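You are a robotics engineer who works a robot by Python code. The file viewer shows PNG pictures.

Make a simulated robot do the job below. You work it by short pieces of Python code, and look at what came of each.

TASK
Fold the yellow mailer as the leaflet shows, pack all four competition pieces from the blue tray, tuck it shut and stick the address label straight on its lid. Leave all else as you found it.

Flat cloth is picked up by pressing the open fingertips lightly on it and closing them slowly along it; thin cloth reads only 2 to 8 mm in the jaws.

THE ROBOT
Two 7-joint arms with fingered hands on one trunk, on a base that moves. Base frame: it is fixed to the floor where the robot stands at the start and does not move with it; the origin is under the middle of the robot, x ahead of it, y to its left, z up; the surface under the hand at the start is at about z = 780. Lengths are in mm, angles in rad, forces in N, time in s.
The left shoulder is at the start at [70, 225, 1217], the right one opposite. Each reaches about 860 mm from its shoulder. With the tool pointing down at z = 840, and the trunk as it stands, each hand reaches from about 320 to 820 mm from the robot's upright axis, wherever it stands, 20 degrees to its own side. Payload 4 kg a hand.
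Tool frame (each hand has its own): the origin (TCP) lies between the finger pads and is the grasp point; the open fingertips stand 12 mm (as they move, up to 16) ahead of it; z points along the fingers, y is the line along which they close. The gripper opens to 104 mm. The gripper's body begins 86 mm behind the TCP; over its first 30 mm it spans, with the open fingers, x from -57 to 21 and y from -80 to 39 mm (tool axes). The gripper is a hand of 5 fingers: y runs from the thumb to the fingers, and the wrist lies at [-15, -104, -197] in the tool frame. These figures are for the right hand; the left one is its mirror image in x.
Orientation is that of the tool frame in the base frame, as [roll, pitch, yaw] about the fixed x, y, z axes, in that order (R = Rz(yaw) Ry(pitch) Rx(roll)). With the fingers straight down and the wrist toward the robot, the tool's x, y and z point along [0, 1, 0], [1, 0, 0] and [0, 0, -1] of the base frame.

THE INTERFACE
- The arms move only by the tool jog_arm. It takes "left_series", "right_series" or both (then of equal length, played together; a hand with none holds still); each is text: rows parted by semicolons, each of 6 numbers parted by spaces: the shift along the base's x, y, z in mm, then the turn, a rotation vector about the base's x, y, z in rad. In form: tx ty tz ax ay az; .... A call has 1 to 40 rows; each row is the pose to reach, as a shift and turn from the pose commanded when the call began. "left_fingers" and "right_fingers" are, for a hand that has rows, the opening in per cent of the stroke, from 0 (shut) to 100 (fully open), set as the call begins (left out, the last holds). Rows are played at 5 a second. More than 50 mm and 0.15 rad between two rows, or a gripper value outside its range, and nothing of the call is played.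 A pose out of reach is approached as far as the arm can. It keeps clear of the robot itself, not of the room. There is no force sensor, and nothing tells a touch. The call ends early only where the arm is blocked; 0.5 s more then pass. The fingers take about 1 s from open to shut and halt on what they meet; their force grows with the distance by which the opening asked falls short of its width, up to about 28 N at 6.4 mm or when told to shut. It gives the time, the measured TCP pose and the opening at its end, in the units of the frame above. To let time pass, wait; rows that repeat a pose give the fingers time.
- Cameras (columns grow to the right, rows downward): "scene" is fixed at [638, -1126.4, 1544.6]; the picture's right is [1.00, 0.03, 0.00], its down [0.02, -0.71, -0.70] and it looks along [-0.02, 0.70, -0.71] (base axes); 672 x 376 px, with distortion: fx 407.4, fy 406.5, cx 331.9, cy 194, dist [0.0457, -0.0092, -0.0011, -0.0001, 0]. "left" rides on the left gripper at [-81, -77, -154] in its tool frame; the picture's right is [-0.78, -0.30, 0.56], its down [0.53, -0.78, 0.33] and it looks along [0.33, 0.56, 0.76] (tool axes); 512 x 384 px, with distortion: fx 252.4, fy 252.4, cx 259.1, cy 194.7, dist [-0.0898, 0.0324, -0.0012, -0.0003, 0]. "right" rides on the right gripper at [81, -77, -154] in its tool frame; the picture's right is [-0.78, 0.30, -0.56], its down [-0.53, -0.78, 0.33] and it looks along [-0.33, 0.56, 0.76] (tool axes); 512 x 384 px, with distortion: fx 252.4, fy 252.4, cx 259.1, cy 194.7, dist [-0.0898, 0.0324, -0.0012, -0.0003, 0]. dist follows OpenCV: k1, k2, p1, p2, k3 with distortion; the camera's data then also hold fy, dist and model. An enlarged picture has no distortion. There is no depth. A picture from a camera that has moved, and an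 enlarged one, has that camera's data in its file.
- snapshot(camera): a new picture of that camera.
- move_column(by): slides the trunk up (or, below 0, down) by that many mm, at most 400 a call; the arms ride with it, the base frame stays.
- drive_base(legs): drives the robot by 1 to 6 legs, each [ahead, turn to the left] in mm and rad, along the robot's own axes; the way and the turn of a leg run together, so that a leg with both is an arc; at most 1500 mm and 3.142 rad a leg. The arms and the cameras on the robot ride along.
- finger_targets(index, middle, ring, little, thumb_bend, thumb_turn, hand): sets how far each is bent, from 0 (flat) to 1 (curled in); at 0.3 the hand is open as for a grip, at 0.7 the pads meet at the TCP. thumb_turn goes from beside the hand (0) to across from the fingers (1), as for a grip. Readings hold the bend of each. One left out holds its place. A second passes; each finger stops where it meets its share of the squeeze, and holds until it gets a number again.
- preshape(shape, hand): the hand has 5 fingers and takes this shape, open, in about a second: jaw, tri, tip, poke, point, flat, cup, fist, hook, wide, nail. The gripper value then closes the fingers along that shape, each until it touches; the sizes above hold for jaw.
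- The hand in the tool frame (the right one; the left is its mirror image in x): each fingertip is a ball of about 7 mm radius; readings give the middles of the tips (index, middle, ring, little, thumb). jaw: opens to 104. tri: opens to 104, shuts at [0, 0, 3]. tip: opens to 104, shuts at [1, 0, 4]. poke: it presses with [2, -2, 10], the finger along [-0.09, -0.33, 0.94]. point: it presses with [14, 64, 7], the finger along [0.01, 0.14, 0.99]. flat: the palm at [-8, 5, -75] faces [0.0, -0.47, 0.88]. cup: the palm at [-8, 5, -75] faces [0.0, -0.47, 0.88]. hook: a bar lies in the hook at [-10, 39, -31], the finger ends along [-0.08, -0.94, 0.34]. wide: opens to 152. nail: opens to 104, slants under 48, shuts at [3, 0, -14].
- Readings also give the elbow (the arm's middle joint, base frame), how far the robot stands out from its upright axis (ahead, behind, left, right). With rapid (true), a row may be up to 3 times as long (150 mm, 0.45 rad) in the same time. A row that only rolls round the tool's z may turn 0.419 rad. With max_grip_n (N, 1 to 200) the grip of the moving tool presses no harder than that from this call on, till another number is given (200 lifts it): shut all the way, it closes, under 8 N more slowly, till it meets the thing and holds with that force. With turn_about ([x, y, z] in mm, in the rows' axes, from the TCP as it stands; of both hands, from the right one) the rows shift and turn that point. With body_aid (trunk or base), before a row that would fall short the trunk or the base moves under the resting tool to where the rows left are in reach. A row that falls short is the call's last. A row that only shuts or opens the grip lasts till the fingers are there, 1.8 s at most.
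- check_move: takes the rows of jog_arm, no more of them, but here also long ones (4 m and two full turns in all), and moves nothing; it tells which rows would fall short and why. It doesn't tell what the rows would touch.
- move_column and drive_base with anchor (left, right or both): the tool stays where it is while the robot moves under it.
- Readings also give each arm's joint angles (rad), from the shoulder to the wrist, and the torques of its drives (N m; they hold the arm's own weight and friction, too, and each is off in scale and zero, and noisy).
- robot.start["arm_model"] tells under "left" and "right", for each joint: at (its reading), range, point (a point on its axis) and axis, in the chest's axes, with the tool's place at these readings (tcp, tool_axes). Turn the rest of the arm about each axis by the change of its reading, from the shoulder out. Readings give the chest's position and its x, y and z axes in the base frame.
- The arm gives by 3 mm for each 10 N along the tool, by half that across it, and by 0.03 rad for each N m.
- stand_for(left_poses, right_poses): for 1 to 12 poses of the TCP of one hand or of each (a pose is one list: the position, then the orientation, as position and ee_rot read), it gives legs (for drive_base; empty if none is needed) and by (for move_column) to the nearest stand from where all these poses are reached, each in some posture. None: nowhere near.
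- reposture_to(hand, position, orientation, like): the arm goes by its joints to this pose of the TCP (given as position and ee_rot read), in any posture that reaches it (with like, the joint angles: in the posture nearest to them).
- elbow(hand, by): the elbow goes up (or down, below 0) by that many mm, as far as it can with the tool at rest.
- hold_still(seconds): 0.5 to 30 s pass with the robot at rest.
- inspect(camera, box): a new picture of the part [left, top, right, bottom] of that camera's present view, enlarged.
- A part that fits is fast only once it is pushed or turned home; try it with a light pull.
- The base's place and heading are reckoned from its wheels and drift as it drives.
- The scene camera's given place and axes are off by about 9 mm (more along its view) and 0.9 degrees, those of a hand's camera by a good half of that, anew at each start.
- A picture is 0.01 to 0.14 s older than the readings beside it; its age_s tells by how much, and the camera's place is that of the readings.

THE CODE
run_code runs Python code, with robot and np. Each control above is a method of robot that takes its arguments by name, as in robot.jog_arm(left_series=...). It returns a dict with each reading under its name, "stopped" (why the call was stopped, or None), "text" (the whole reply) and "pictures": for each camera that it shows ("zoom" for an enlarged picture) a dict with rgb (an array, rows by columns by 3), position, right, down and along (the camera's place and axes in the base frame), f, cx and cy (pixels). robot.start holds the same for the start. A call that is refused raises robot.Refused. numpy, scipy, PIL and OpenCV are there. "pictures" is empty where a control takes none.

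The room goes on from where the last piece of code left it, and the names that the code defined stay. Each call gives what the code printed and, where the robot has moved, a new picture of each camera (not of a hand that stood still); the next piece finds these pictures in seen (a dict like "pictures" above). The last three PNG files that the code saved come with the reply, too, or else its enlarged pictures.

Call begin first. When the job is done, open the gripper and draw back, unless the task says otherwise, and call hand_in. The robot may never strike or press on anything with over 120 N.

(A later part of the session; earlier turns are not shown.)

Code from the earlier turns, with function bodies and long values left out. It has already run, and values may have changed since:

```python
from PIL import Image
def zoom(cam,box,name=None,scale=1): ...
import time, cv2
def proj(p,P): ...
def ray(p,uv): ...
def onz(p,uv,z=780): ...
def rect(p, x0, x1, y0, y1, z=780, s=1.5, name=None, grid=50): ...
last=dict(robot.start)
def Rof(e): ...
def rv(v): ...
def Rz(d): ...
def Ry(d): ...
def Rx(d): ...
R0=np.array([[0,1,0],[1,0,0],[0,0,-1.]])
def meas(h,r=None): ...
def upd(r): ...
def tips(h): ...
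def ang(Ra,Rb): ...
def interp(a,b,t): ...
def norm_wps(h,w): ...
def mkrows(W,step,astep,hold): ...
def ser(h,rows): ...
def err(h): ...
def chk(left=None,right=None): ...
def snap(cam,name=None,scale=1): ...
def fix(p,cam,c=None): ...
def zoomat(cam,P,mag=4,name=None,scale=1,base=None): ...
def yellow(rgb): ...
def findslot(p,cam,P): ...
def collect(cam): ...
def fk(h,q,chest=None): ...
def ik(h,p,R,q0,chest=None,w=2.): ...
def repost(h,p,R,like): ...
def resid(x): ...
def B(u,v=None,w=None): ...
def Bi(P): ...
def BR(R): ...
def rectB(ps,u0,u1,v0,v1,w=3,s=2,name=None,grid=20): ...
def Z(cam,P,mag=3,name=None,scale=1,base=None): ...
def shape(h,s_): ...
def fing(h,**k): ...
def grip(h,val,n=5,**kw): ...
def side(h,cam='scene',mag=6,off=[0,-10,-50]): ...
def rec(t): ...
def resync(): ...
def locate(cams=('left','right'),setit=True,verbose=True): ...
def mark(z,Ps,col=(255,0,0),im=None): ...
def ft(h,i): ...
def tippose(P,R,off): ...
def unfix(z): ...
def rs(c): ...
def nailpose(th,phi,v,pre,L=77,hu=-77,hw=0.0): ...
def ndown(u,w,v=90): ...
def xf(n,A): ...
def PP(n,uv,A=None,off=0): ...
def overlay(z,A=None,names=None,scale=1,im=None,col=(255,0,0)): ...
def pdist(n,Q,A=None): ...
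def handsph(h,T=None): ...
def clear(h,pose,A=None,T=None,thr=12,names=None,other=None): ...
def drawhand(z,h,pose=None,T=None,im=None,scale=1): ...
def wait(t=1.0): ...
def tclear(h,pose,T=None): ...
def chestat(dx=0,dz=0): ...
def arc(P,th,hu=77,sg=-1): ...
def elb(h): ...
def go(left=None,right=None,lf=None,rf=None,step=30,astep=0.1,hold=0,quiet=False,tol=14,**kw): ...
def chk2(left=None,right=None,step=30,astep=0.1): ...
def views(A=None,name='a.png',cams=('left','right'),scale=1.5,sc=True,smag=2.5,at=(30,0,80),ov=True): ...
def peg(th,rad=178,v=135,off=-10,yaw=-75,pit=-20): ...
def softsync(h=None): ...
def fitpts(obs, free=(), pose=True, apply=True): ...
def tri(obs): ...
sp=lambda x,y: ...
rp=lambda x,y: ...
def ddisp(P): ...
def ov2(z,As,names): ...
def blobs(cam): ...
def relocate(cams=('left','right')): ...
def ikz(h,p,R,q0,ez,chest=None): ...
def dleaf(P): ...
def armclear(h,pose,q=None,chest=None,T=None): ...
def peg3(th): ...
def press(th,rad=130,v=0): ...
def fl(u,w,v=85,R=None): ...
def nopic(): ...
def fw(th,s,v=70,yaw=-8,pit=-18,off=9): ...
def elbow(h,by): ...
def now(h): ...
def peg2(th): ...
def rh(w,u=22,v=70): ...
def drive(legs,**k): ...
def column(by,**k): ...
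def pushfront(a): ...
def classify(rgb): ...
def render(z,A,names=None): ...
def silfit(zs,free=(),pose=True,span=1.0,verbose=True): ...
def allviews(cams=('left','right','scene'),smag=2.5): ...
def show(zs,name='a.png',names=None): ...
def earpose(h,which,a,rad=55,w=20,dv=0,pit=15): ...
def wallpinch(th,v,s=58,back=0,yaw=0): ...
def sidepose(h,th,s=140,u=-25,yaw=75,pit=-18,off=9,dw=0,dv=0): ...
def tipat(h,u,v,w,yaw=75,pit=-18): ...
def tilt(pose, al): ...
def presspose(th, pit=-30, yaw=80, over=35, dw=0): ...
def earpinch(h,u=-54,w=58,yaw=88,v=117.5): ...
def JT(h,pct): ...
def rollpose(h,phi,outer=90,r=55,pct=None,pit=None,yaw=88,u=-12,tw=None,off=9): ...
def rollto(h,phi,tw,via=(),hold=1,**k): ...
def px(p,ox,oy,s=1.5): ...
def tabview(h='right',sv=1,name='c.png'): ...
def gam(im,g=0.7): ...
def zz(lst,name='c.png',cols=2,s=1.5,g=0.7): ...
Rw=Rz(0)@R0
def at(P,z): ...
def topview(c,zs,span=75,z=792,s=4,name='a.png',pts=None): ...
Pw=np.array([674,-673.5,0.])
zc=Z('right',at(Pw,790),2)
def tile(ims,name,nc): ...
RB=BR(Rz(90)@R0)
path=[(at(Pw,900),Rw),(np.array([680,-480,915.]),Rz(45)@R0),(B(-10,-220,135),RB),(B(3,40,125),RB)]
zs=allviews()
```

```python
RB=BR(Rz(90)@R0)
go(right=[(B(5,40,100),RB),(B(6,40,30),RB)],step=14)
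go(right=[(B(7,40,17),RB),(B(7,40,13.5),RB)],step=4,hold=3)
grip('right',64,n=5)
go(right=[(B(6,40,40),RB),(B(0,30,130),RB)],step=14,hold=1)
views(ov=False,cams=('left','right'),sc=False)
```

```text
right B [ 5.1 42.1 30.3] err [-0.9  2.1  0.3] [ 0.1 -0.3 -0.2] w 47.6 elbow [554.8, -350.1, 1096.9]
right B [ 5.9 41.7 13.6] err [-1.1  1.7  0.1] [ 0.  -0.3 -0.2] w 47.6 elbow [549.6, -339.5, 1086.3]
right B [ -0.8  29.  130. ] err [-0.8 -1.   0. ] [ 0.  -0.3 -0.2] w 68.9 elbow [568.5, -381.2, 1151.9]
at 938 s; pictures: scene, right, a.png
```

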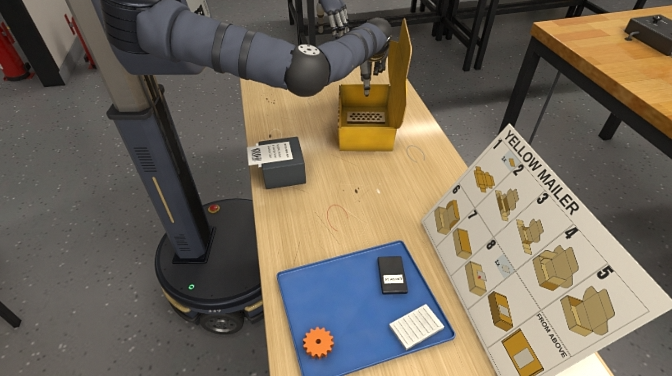

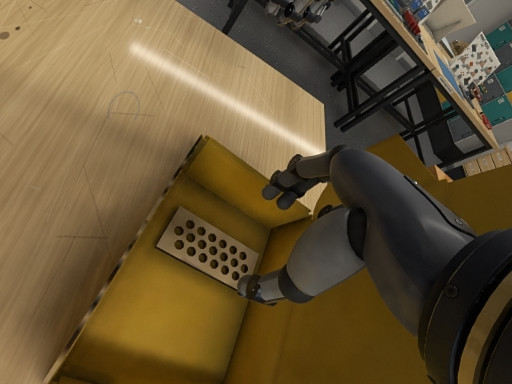

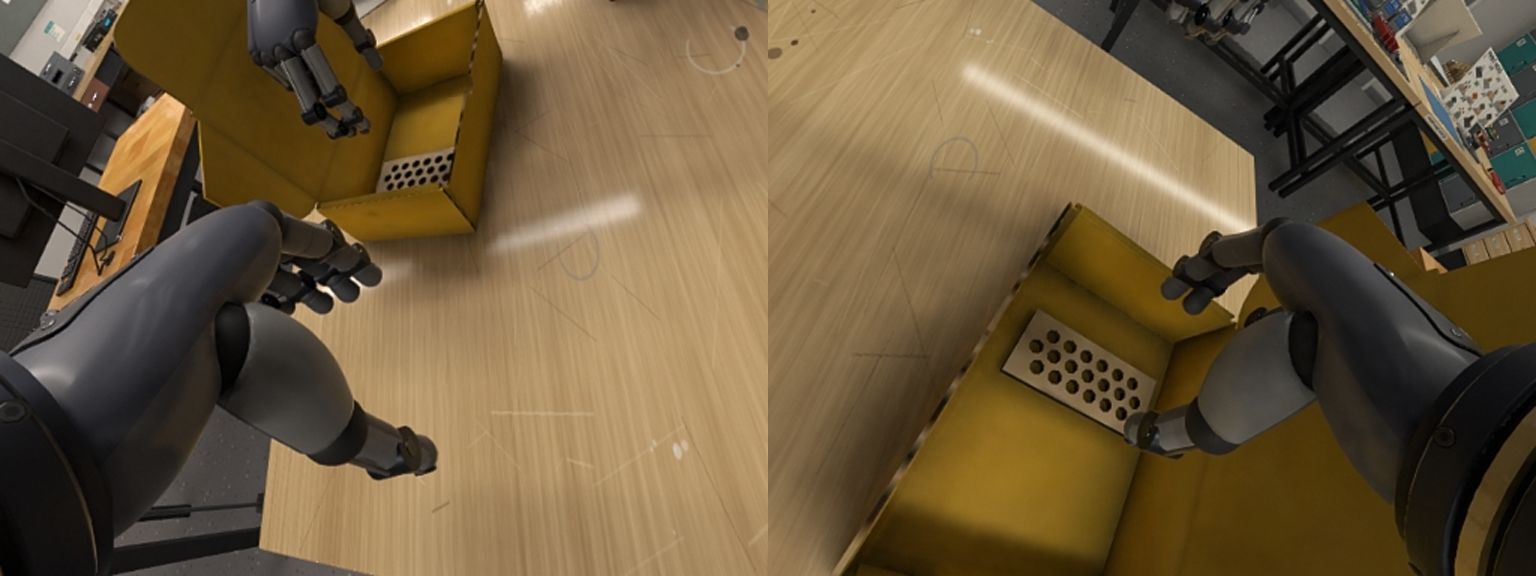

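```python
Pk=np.array([754,-601,0.]); Rk=Rz(3.5)@R0
path=[(B(-10,-220,135),RB),(np.array([700,-480,915.]),Rz(45)@R0),(at(Pk,880),Rk),(at(Pk,820),Rk)]
print(chk2(right=path+[(at(Pk,795),Rk)])); print([armclear('right',p) for p in path[1:]+[(at(Pk,795),Rk)]])
go(right=path,rf=62,step=28,hold=3)
zc=fix(snap('right'),'right'); topview(Pk,[zc,Z('scene',at(Pk,795),4)],z=796,pts=tips('right')[[0,1,4]])
```

```text
every row is in reach
['ik 0 q4 1.65 q6 -0.73 elbow [ 350. -648. 1199.] disp: hand 224 fore 320 leaf 143', 'ik 0 q4 1.40 q6 -0.55 elbow [ 362. -643. 1191.] disp: hand 280 fore 345 leaf 103', 'ik 0 q4 1.29 q6 -0.41 elbow [ 380. -633. 1169.] disp: hand 248 fore 316 leaf 73', 'ik 0 q4 1.23 q6 -0.36 elbow [ 388. -627. 1159.] disp: hand 237 fore 306 leaf 62']
right B [  42.9 -558.    40.8] err [-1.5  1.   1.8] [-0.2 -0.  -0.1] w 65.7 elbow [375.6, -631.5, 1168.0]
at 944 s; pictures: scene, right, a.png
```

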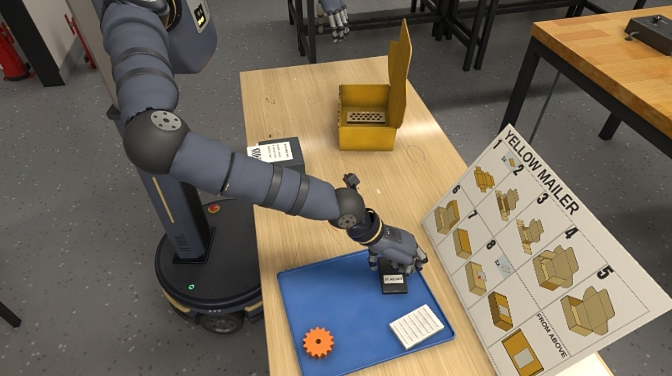

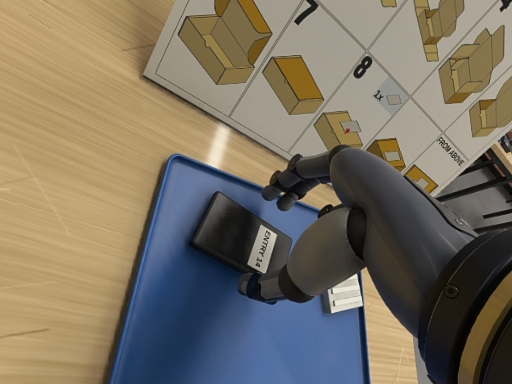

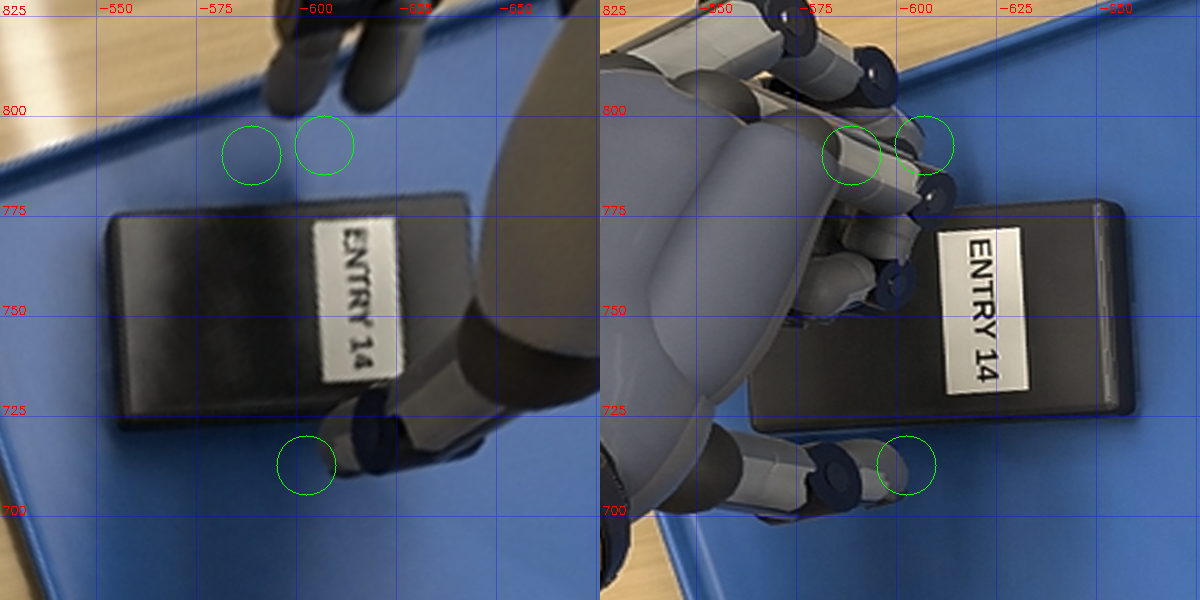

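```python
Pk=np.array([753.5,-603,0.])
go(right=[(at(Pk,803),Rk),(at(Pk,796),Rk)],step=5,hold=3); print(tips('right')[[0,1,4]])
grip('right',0,n=8,max_grip_n=12); print(last['right_width'],tips('right')[[0,1,4]])
go(right=[(at(Pk,835),Rk)],step=7,hold=2); print(last['right_width'],tips('right')[[0,1,4]])
zz([('right',at(Pk,830),2),('scene',at(Pk,815),5)],'a.png',g=0.8)
```

```text
right B [  42.6 -560.2   15.5] err [-1.3  0.8  0.5] [-0.2 -0.  -0.1] w 65.7 elbow [384.7, -627.9, 1154.0]
[[ 789.9 -591.1  792.3]
 [ 792.3 -609.2  792.8]
 [ 712.3 -604.7  793.9]]
47.4 [[ 780.8 -592.5  792.7]
 [ 781.8 -608.9  792.6]
 [ 718.5 -605.   793.5]]
right B [  42.6 -560.9   53.8] err [-1.3  0.1 -0.2] [-0.2 -0.2 -0.1] w 47.4 elbow [369.5, -639.8, 1171.8]
47.4 [[ 780.7 -593.2  831.1]
 [ 781.7 -609.6  831. ]
 [ 718.4 -605.7  831.7]]
at 950 s; pictures: scene, right, a.png
```

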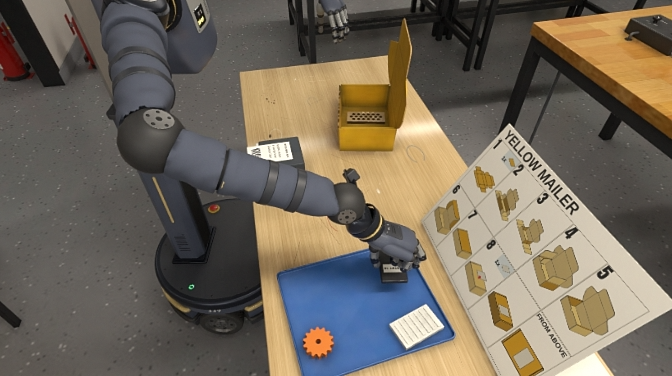

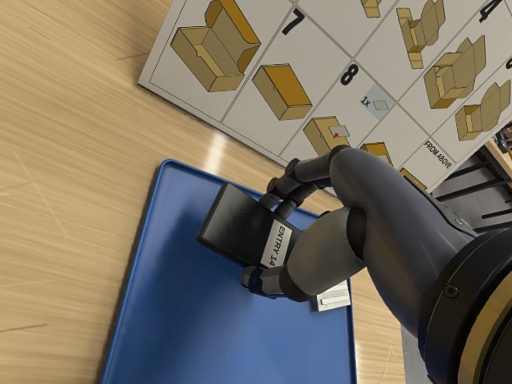

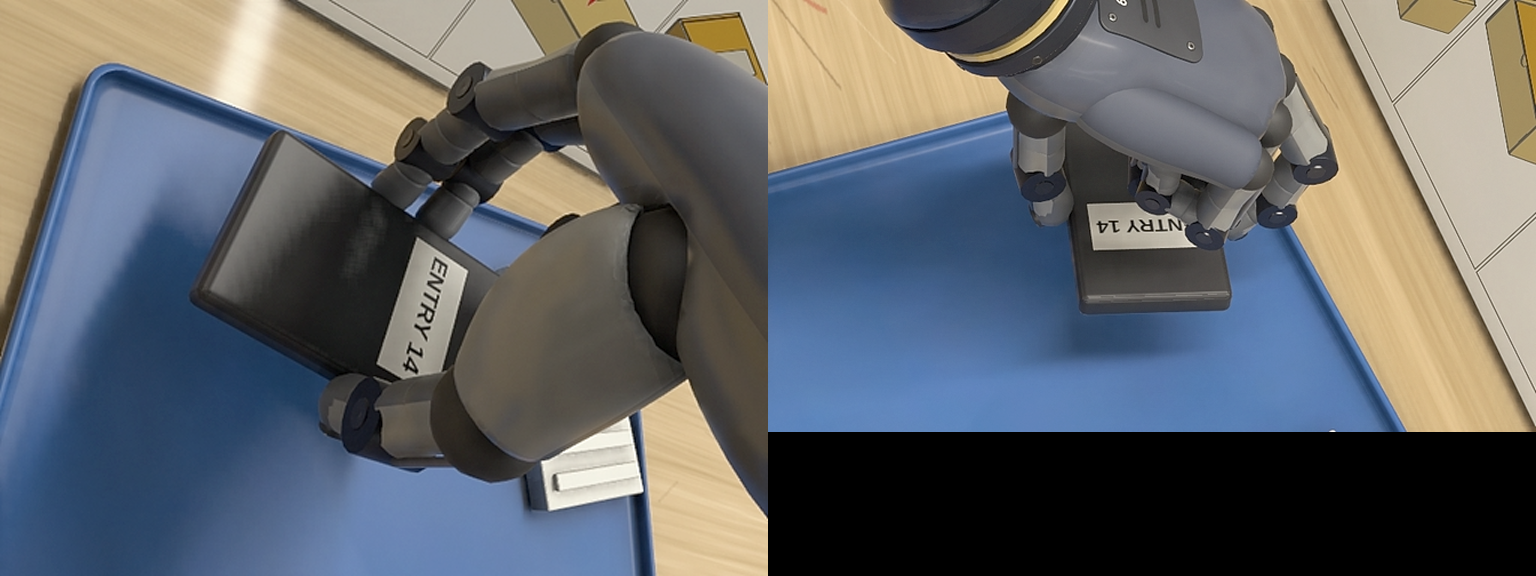

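```python
print(clear('right',(B(8,-38,14),RB),thr=25))
go(right=[(at(Pk,890),Rk),(np.array([705,-480,915.]),Rz(45)@R0),(B(-5,-220,135),RB),(B(8,-38,125),RB)],step=22,astep=0.08,hold=1); print(last['right_width'])
go(right=[(B(9,-39,30),RB)],step=14)
go(right=[(B(10,-39,17),RB),(B(10,-39,13),RB)],step=4,hold=3)
grip('right',62,n=5)
go(right=[(B(9,-39,40),RB),(B(0,-30,130),RB)],step=14,hold=1)
views(ov=False,cams=('left','right'),sc=False)
```

```text
base:middle2 0+ | back:little0 23+ | lid:palm 18+ | beR:thumb0 21+ | sideR:thumb0 23+ | spR:thumb0 18+ | inR:thumb0 17- | wingR:wrist 18+ | table:middle2 4
right B [  6.4 -34.9 125.7] err [-1.6  3.1  0.7] [-0.1 -0.1 -0. ] w 47.3 elbow [555.1, -435.8, 1144.7]
47.3
right B [  8.  -37.9  30. ] err [-1.   1.1  0. ] [-0.1 -0.   0. ] w 46.9 elbow [545.5, -416.8, 1097.1]
right B [  8.4 -37.7  13.6] err [-1.6  1.3  0.6] [ 0.  -0.2  0. ] w 46.9 elbow [542.9, -413.2, 1092.0]
right B [ -1.9 -29.5 131.7] err [-1.9  0.5  1.7] [-0.1 -0.2 -0. ] w 65.4 elbow [554.9, -437.4, 1150.5]
at 965 s; pictures: scene, right, a.png
```

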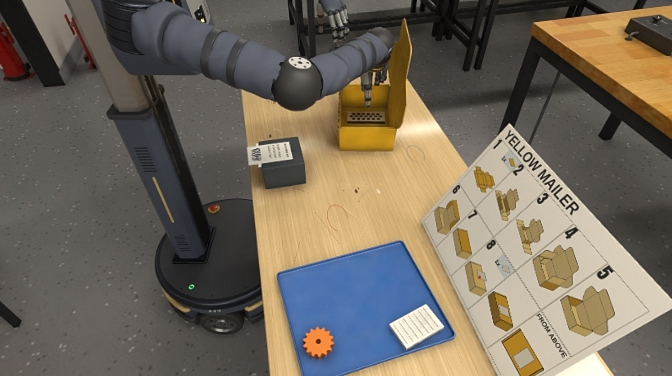

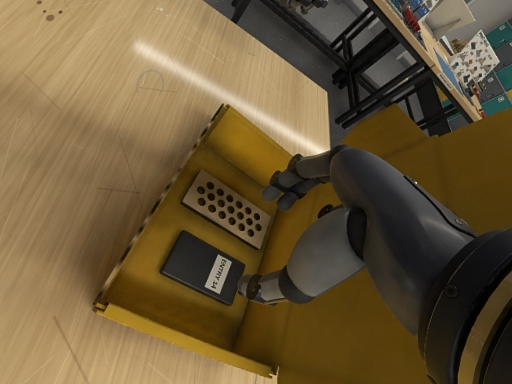

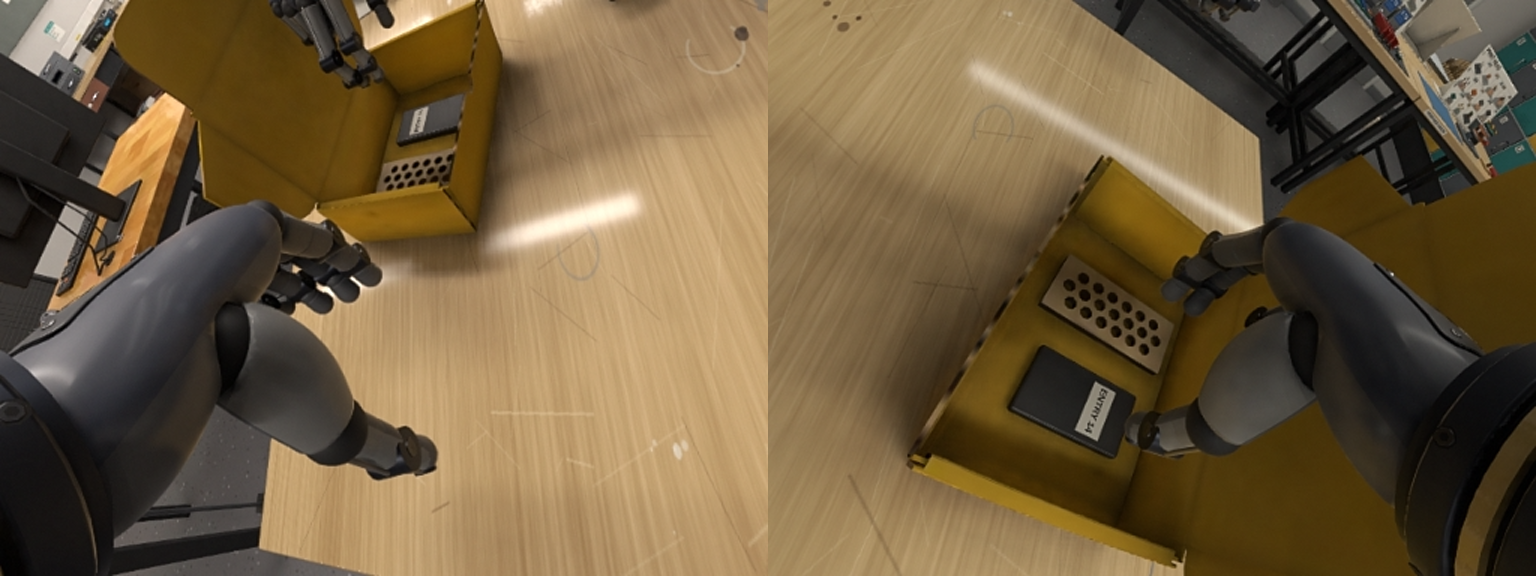

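```python
Pg=np.array([602.5,-757.5,0.]); Rg=Rz(-20)@R0
path=[(B(-10,-220,135),RB),(np.array([670,-500,915.]),Rz(40)@R0),(at(Pg,880),Rg),(at(Pg,822),Rg)]
print(chk2(right=path+[(at(Pg,795),Rg)])); print([armclear('right',p) for p in path[1:]+[(at(Pg,795),Rg)]])
go(right=path,rf=68,step=28,hold=3)
zc=fix(snap('right'),'right'); topview(Pg,[zc,Z('scene',at(Pg,795),4)],z=795,pts=tips('right')[[0,1,4]])
```

```text
every row is in reach
['ik 0 q4 1.75 q6 -0.68 elbow [ 315. -657. 1208.] disp: hand 218 fore 322 leaf 170', 'ik 0 q4 1.50 q6 -0.42 elbow [ 238. -663. 1230.] disp: hand 354 fore 404 leaf 270', 'ik 0 q4 1.40 q6 -0.24 elbow [ 270. -663. 1216.] disp: hand 329 fore 380 leaf 254', 'ik 0 q4 1.34 q6 -0.17 elbow [ 286. -661. 1205.] disp: hand 321 fore 370 leaf 250']
right B [-109.7 -714.    40.8] err [-2.6  1.5 -0.2] [-0.1 -0.4  0.1] w 71.4 elbow [265.8, -665.8, 1217.1]
at 972 s; pictures: scene, right, a.png
```

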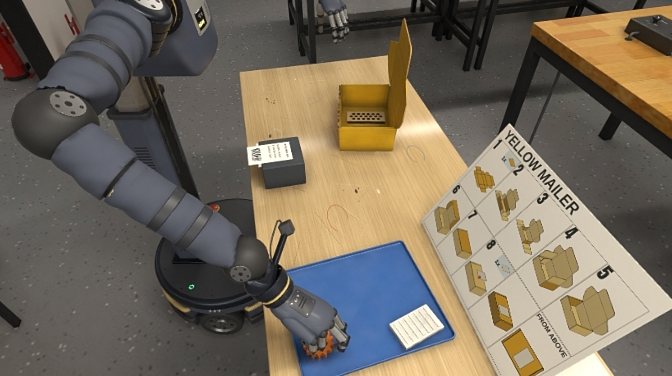

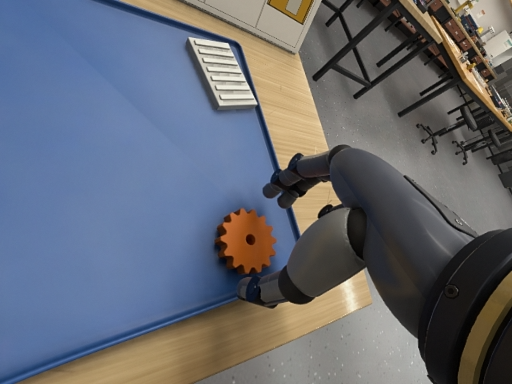

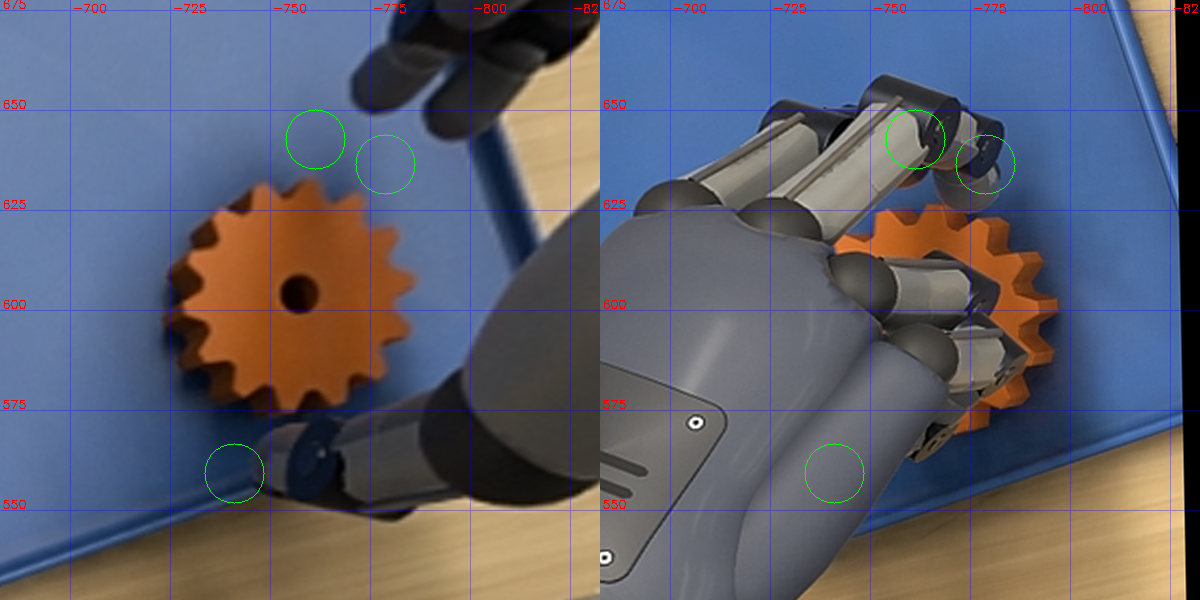

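```python
Pg=np.array([605.5,-758.5,0.]); Rg=Rz(-35)@R0
go(right=[(at(Pg,818),Rg)],rf=64,step=10,hold=3); print(tips('right')[[0,1,4]])
go(right=[(at(Pg,803),Rg),(at(Pg,796),Rg)],step=5,hold=3); print(tips('right')[[0,1,4]])
grip('right',0,n=8,max_grip_n=10); print(last['right_width'],tips('right')[[0,1,4]])
go(right=[(at(Pg,835),Rg)],step=7,hold=2); print(last['right_width'],tips('right')[[0,1,4]])
zz([('right',at(Pg,830),2),('scene',at(Pg,815),5)],'a.png',g=0.9)
```

```text
right B [-104.2 -714.7   37.9] err [-0.1  1.8  0.9] [ 0.1 -0.3  0. ] w 66.8 elbow [272.0, -663.7, 1208.5]
[[ 642.8 -772.1  815.8]
 [ 633.2 -786.9  815.2]
 [ 572.4 -732.9  815.3]]
right B [-103.9 -716.2   15.5] err [0.2 0.3 0.5] [ 0.1 -0.3  0. ] w 66.8 elbow [287.1, -661.5, 1205.1]
[[ 643.1 -773.6  793.4]
 [ 633.5 -788.4  792.8]
 [ 572.7 -734.4  792.9]]
48.0 [[ 635.8 -768.1  792.3]
 [ 625.  -782.5  792.2]
 [ 578.5 -738.5  794. ]]
right B [-106.  -715.8   53.9] err [-1.9  0.7 -0.1] [-0.1  0.2  0.1] w 48.2 elbow [266.0, -662.8, 1218.2]
48.2 [[ 633.5 -767.7  830.4]
 [ 622.7 -782.1  830.5]
 [ 576.1 -738.1  832.5]]
at 979 s; pictures: scene, right, a.png
```

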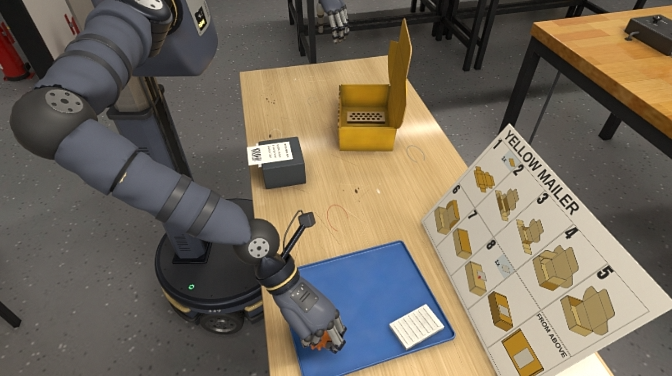

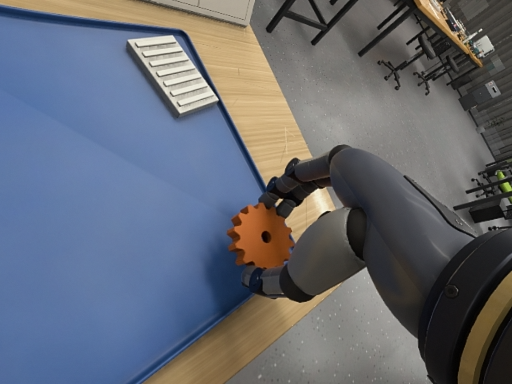

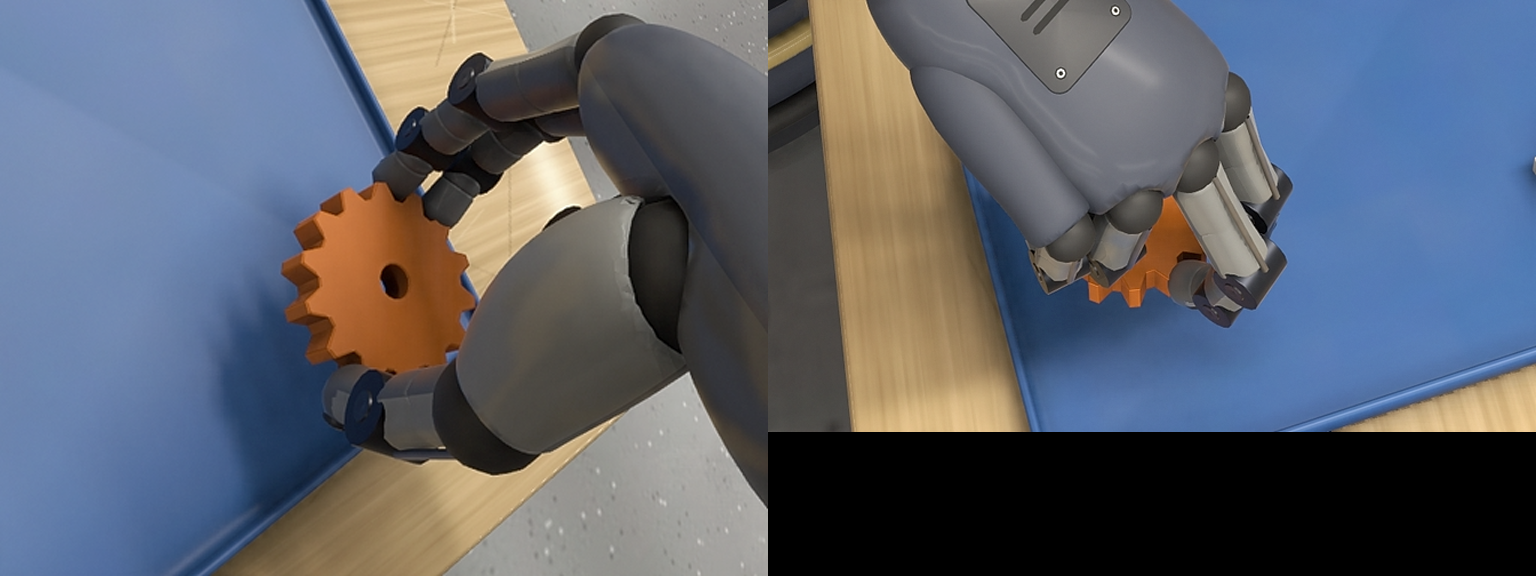

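```python
go(right=[(at(Pg,890),Rg),(np.array([660,-520,915.]),Rz(35)@R0),(B(-5,-220,135),RB),(B(8,-39,125),RB)],step=22,astep=0.08,hold=1); print(last['right_width'])
go(right=[(B(8,-40,36),RB)],step=14,hold=1)
for w in (30,27,25,23,21):
    go(right=[(B(8,-40,w),RB)],step=4,hold=2,quiet=True); print(w,Bi(meas('right')[0]),err('right')[0],last['right_width'])
    if err('right')[0][2]>1.4: break
zz([('right',B(8,-40,15),2),('left',B(8,-40,15),4)],'a.png',g=0.7)
```

```text
right B [  7.1 -35.8 124.8] err [-0.9  3.2 -0.2] [-0.1 -0.2 -0.3] w 47.6 elbow [553.5, -434.3, 1126.6]
47.6
right B [  7.  -37.5  34.8] err [-1.   2.5 -1.2] [ 0.  -0.2 -0.3] w 47.6 elbow [540.3, -421.5, 1083.5]
30 [  6.7 -38.2  30.1] [-1.3  1.8  0.1] 47.6
27 [  6.4 -39.2  26.8] [-1.6  0.8 -0.2] 47.6
25 [  6.6 -38.9  26.4] [-1.4  1.1  1.4] 47.6
23 [  7.5 -38.4  25.8] [-0.5  1.6  2.8] 47.6
at 993 s; pictures: scene, right, a.png
```

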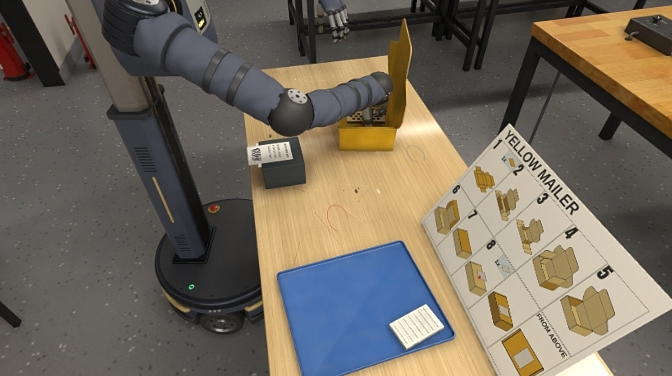

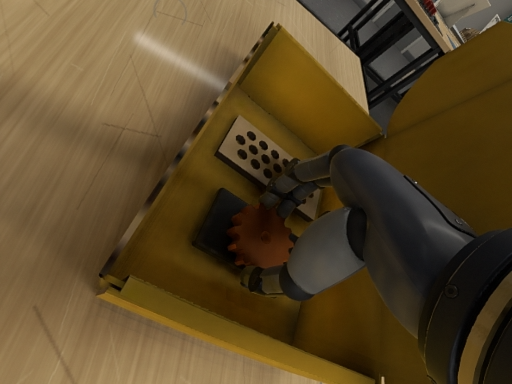

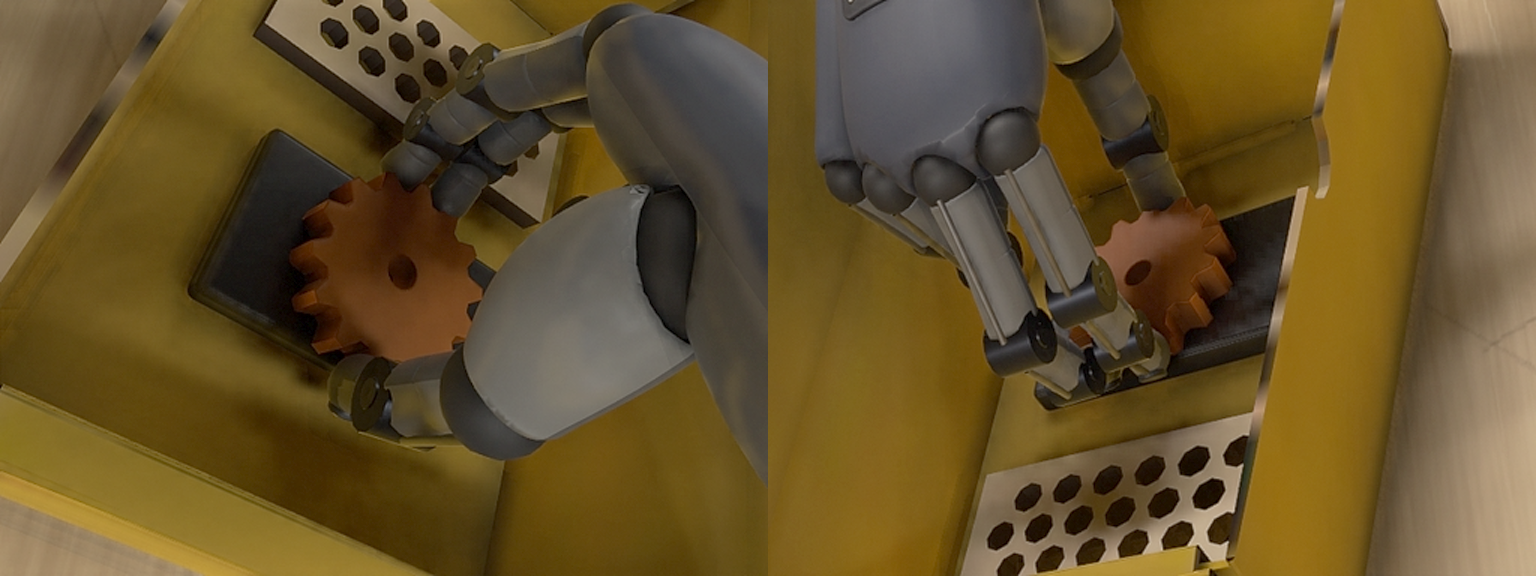

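```python
go(right=[(B(8,-40,26),RB)],hold=0,quiet=True)
grip('right',66,n=5)
go(right=[(B(8,-40,50),RB),(B(0,-30,130),RB)],step=14,hold=1)
zz([('right',B(8,0,15),1.8)],'b.png',cols=1,g=0.8)
Pp=np.array([790,-718.5,0.])
for yaw in (-60,-30,30):
    Rp=Rz(yaw)@R0
    print(yaw,chk2(right=[(B(-10,-220,135),RB),(np.array([700,-500,915.]),Rz(30)@R0),(at(Pp,880),Rp),(at(Pp,795),Rp)]),armclear('right',(at(Pp,795),Rp)))
```

```text
right B [ -1.6 -28.8 131.2] err [-1.6  1.2  1.2] [-0.1 -0.3 -0.3] w 71.8 elbow [551.8, -434.6, 1132.0]
-60 every row is in reach ik 0 q4 0.79 q6 -0.85 elbow [ 447. -581. 1119.] disp: hand 350 fore 303 leaf 79
-30 every row is in reach ik 0 q4 0.80 q6 -0.53 elbow [ 423. -600. 1126.] disp: hand 352 fore 319 leaf 64
30 right hand would fall short: row 26, 27, 28, 29 (row 26: the arm is stretched; short by 14.0 mm and 0.0 rad; the last pose is in reach with the trunk moved by -200.0 mm; with body_aid the robot looks for a place from which the rows are in reach) ik 32 q4 0.13 q6 -1.04 elbow [ 474. -552. 1109.] disp: hand 386 fore 281 leaf 52
at 997 s; pictures: scene, right, b.png
```

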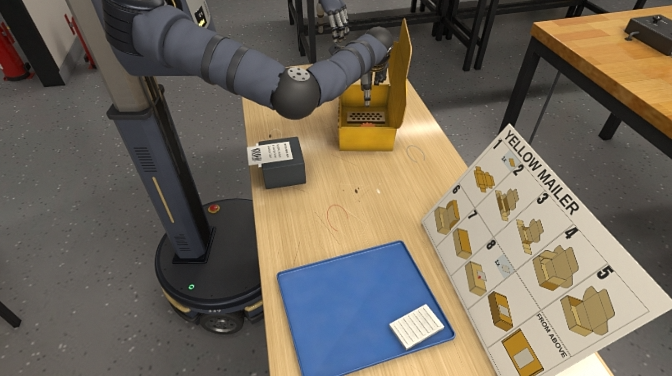

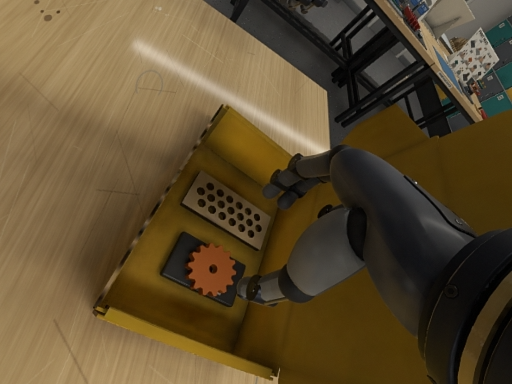

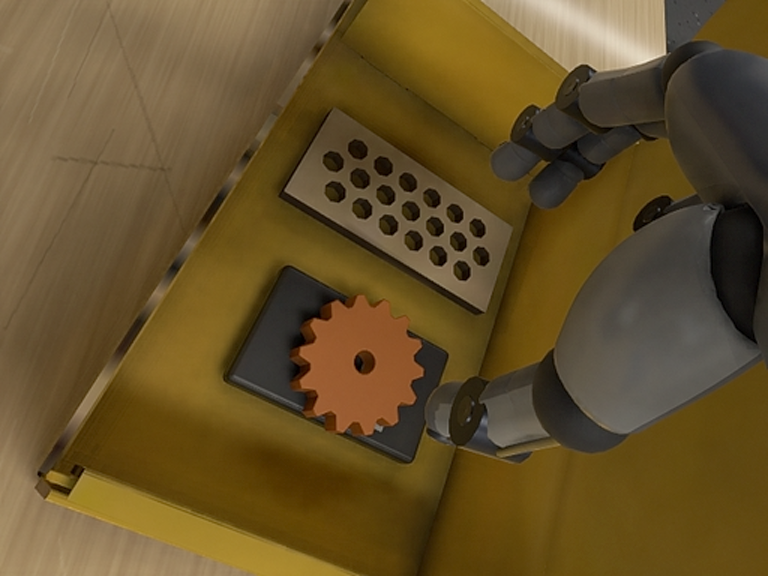

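```python
Pp=np.array([790,-718.5,0.]); Rp=Rz(-60)@R0
go(right=[(B(-10,-220,135),RB),(np.array([700,-500,915.]),Rz(30)@R0),(at(Pp,880),Rp),(at(Pp,835),Rp)],rf=75,step=28,hold=3)
zc=fix(snap('right'),'right'); zs_=Z('scene',at(Pp,792),4); topview(Pp,[zc,zs_],z=792,pts=tips('right')[[0,1,4]])
zz([('right',at(Pp+[15,-25,0],790),3)],'b.png',cols=1,g=1,s=2)
```

```text
right B [  77.9 -674.6   53.7] err [-2.5  1.9 -0.3] [-0.3  0.3  0.3] w 81.8 elbow [433.2, -593.7, 1133.9]
at 1005 s; pictures: scene, right, a.png, b.png
```

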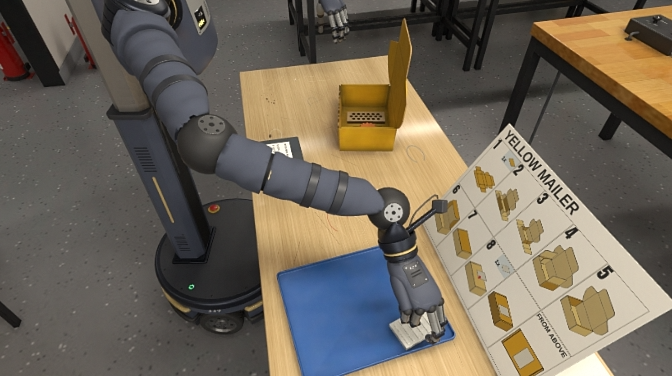

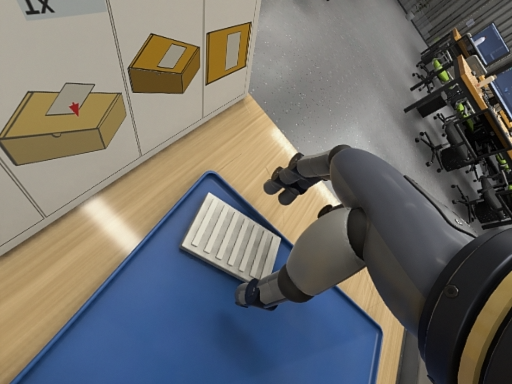

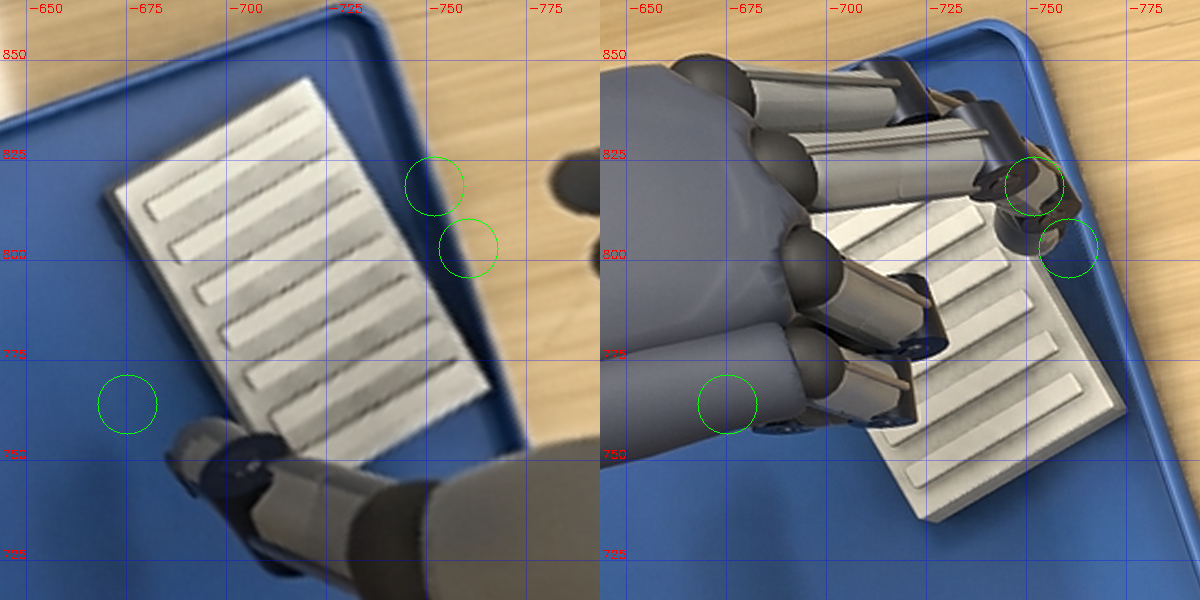

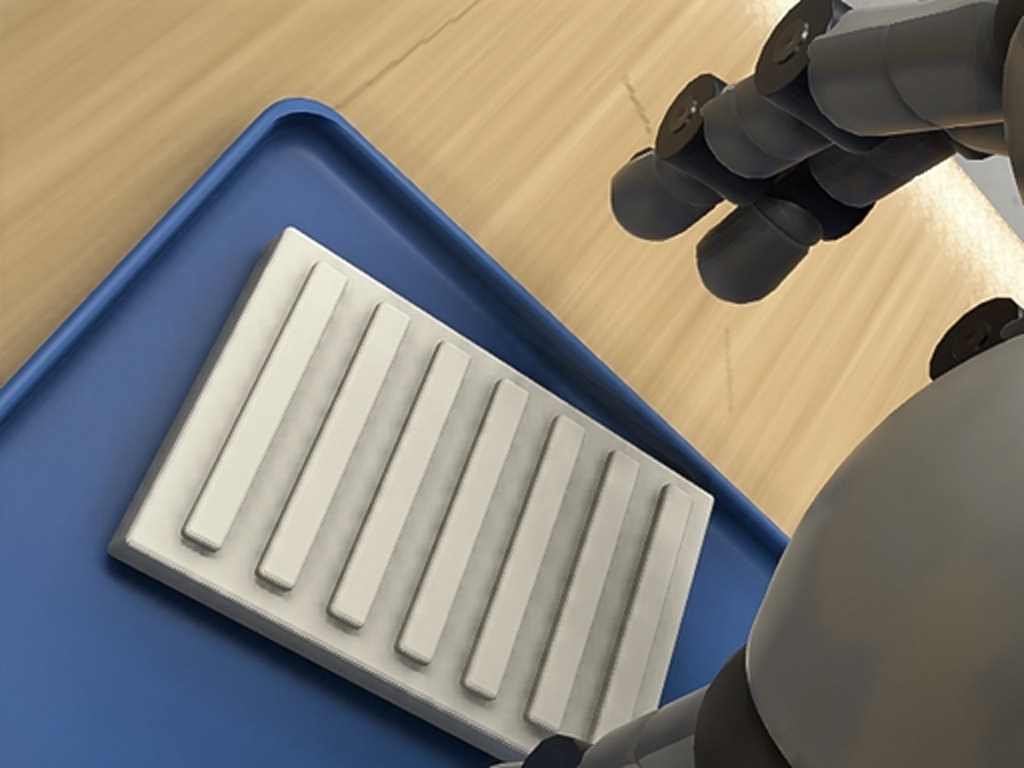

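```python
n_=np.array([0.5,-0.866,0]); T0=np.array([794.5,-708.5,0.])
go(right=[(at(T0,815),Rp)],step=10,hold=2); print(tips('right')[[0,1,4]])
for z in (805,801,799,797,795.5):
    go(right=[(at(T0,z),Rp)],step=5,hold=2,quiet=True); print(z,meas('right')[0],err('right')[0],tips('right')[[0,1,4],2])
    if err('right')[0][2]>1.5: break
zz([('right',at(Pp+[15,-25,0],790),3),('scene',at(Pp+[15,-25,0],790),6)],'b.png',g=1)
```

```text
right B [  83.4 -665.2   35.2] err [-1.5  1.3  1.2] [-0.3  0.3  0.3] w 81.8 elbow [443.0, -586.0, 1127.5]
[[ 824.  -742.7  812.2]
 [ 808.4 -751.3  812. ]
 [ 769.4 -666.1  812.5]]
805 [ 792.9 -709.2  806.8] [-1.6 -0.7  1.8] [802.8 802.6 803.2]
at 1007 s; pictures: scene, right, b.png
```

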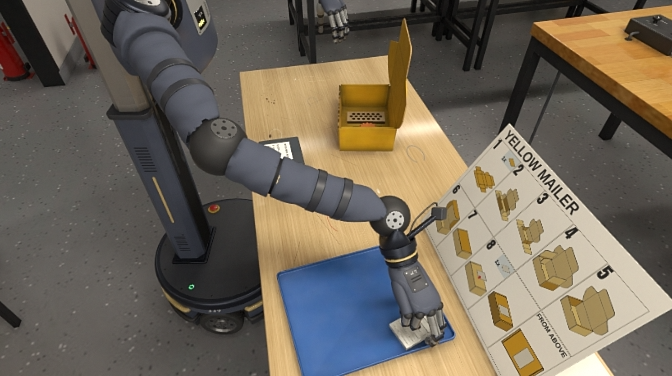

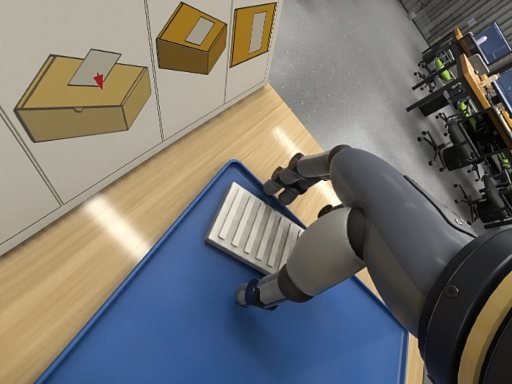

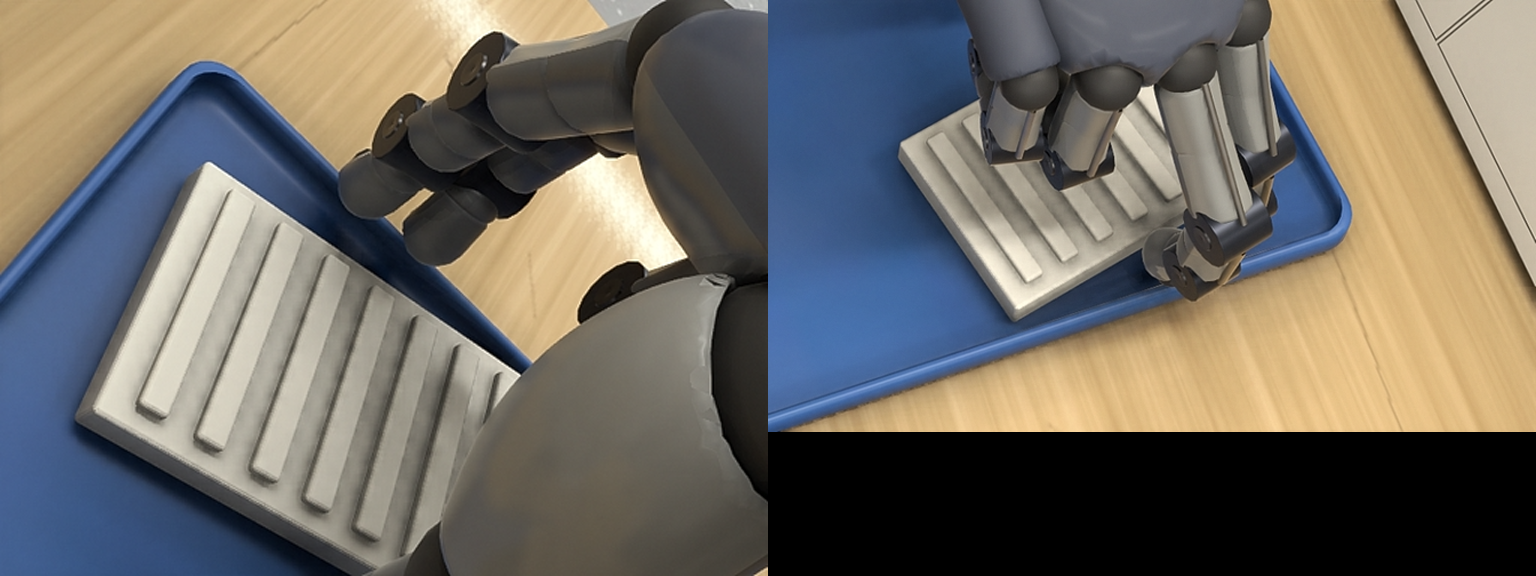

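```python
for z in (801,798.5,796):
    go(right=[(at(T0,z),Rp)],step=5,hold=2,quiet=True); print(z,meas('right')[0],err('right')[0],tips('right')[[0,1,4],2])
    if err('right')[0][2]>2.8: break
zz([('right',at(Pp+[15,-25,0],790),3),('scene',at(Pp+[15,-25,0],790),6)],'b.png',g=1)
```

```text
801 [ 793.2 -708.3  801.5] [-1.3  0.2  0.5] [797.5 797.3 797.8]
798.5 [ 793.5 -707.4  799.9] [-1.   1.1  1.4] [796.  795.8 796.1]
796 [ 794.3 -707.9  796. ] [-0.2  0.6  0. ] [792.1 792.4 792.2]
at 1010 s; pictures: scene, right, b.png
```

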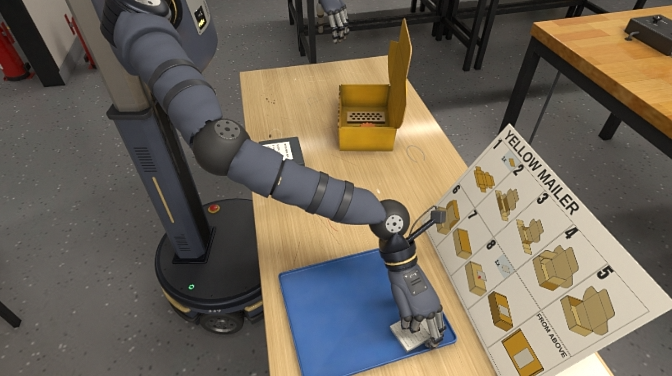

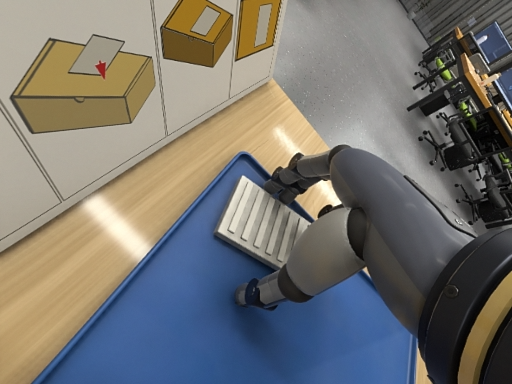

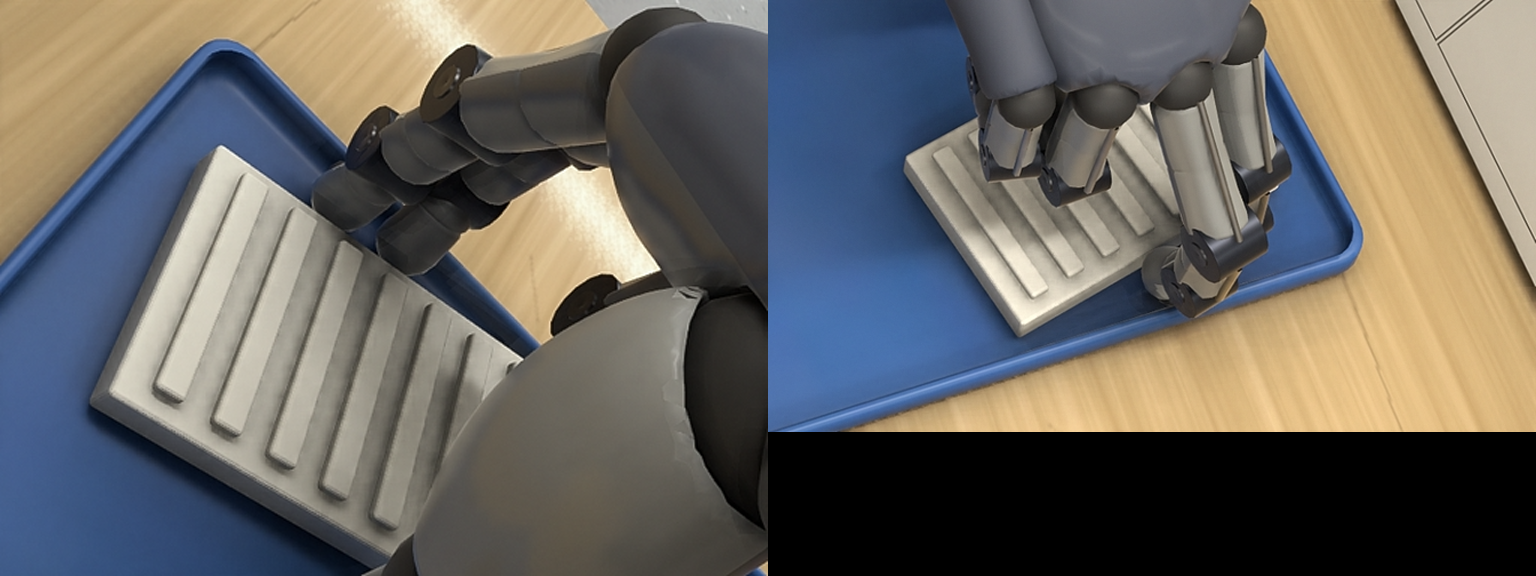

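```python
go(right=[(at(T0,795.7),Rp)],quiet=True)
grip('right',0,n=9,max_grip_n=11); print(last['right_width'],tips('right')[[0,1,4]])
go(right=[(at(T0-3*n_,803),Rp),(at(T0-3*n_,835),Rp)],step=7,hold=2); print(last['right_width'],tips('right')[[0,1,4]])
zz([('right',at(T0,830),2),('scene',at(T0,815),5)],'a.png',g=1)
```

```text
48.0 [[ 813.7 -726.5  790.9]
 [ 800.2 -735.7  791.2]
 [ 774.2 -673.9  792. ]]
right B [  81.8 -664.    54. ] err [-1.6 -0.1  0. ] [0.  0.1 0.2] w 48.0 elbow [435.1, -591.5, 1131.9]
48.0 [[ 811.6 -723.8  830.5]
 [ 798.1 -733.   830.8]
 [ 772.3 -669.9  832.3]]
at 1016 s; pictures: scene, right, a.png
```

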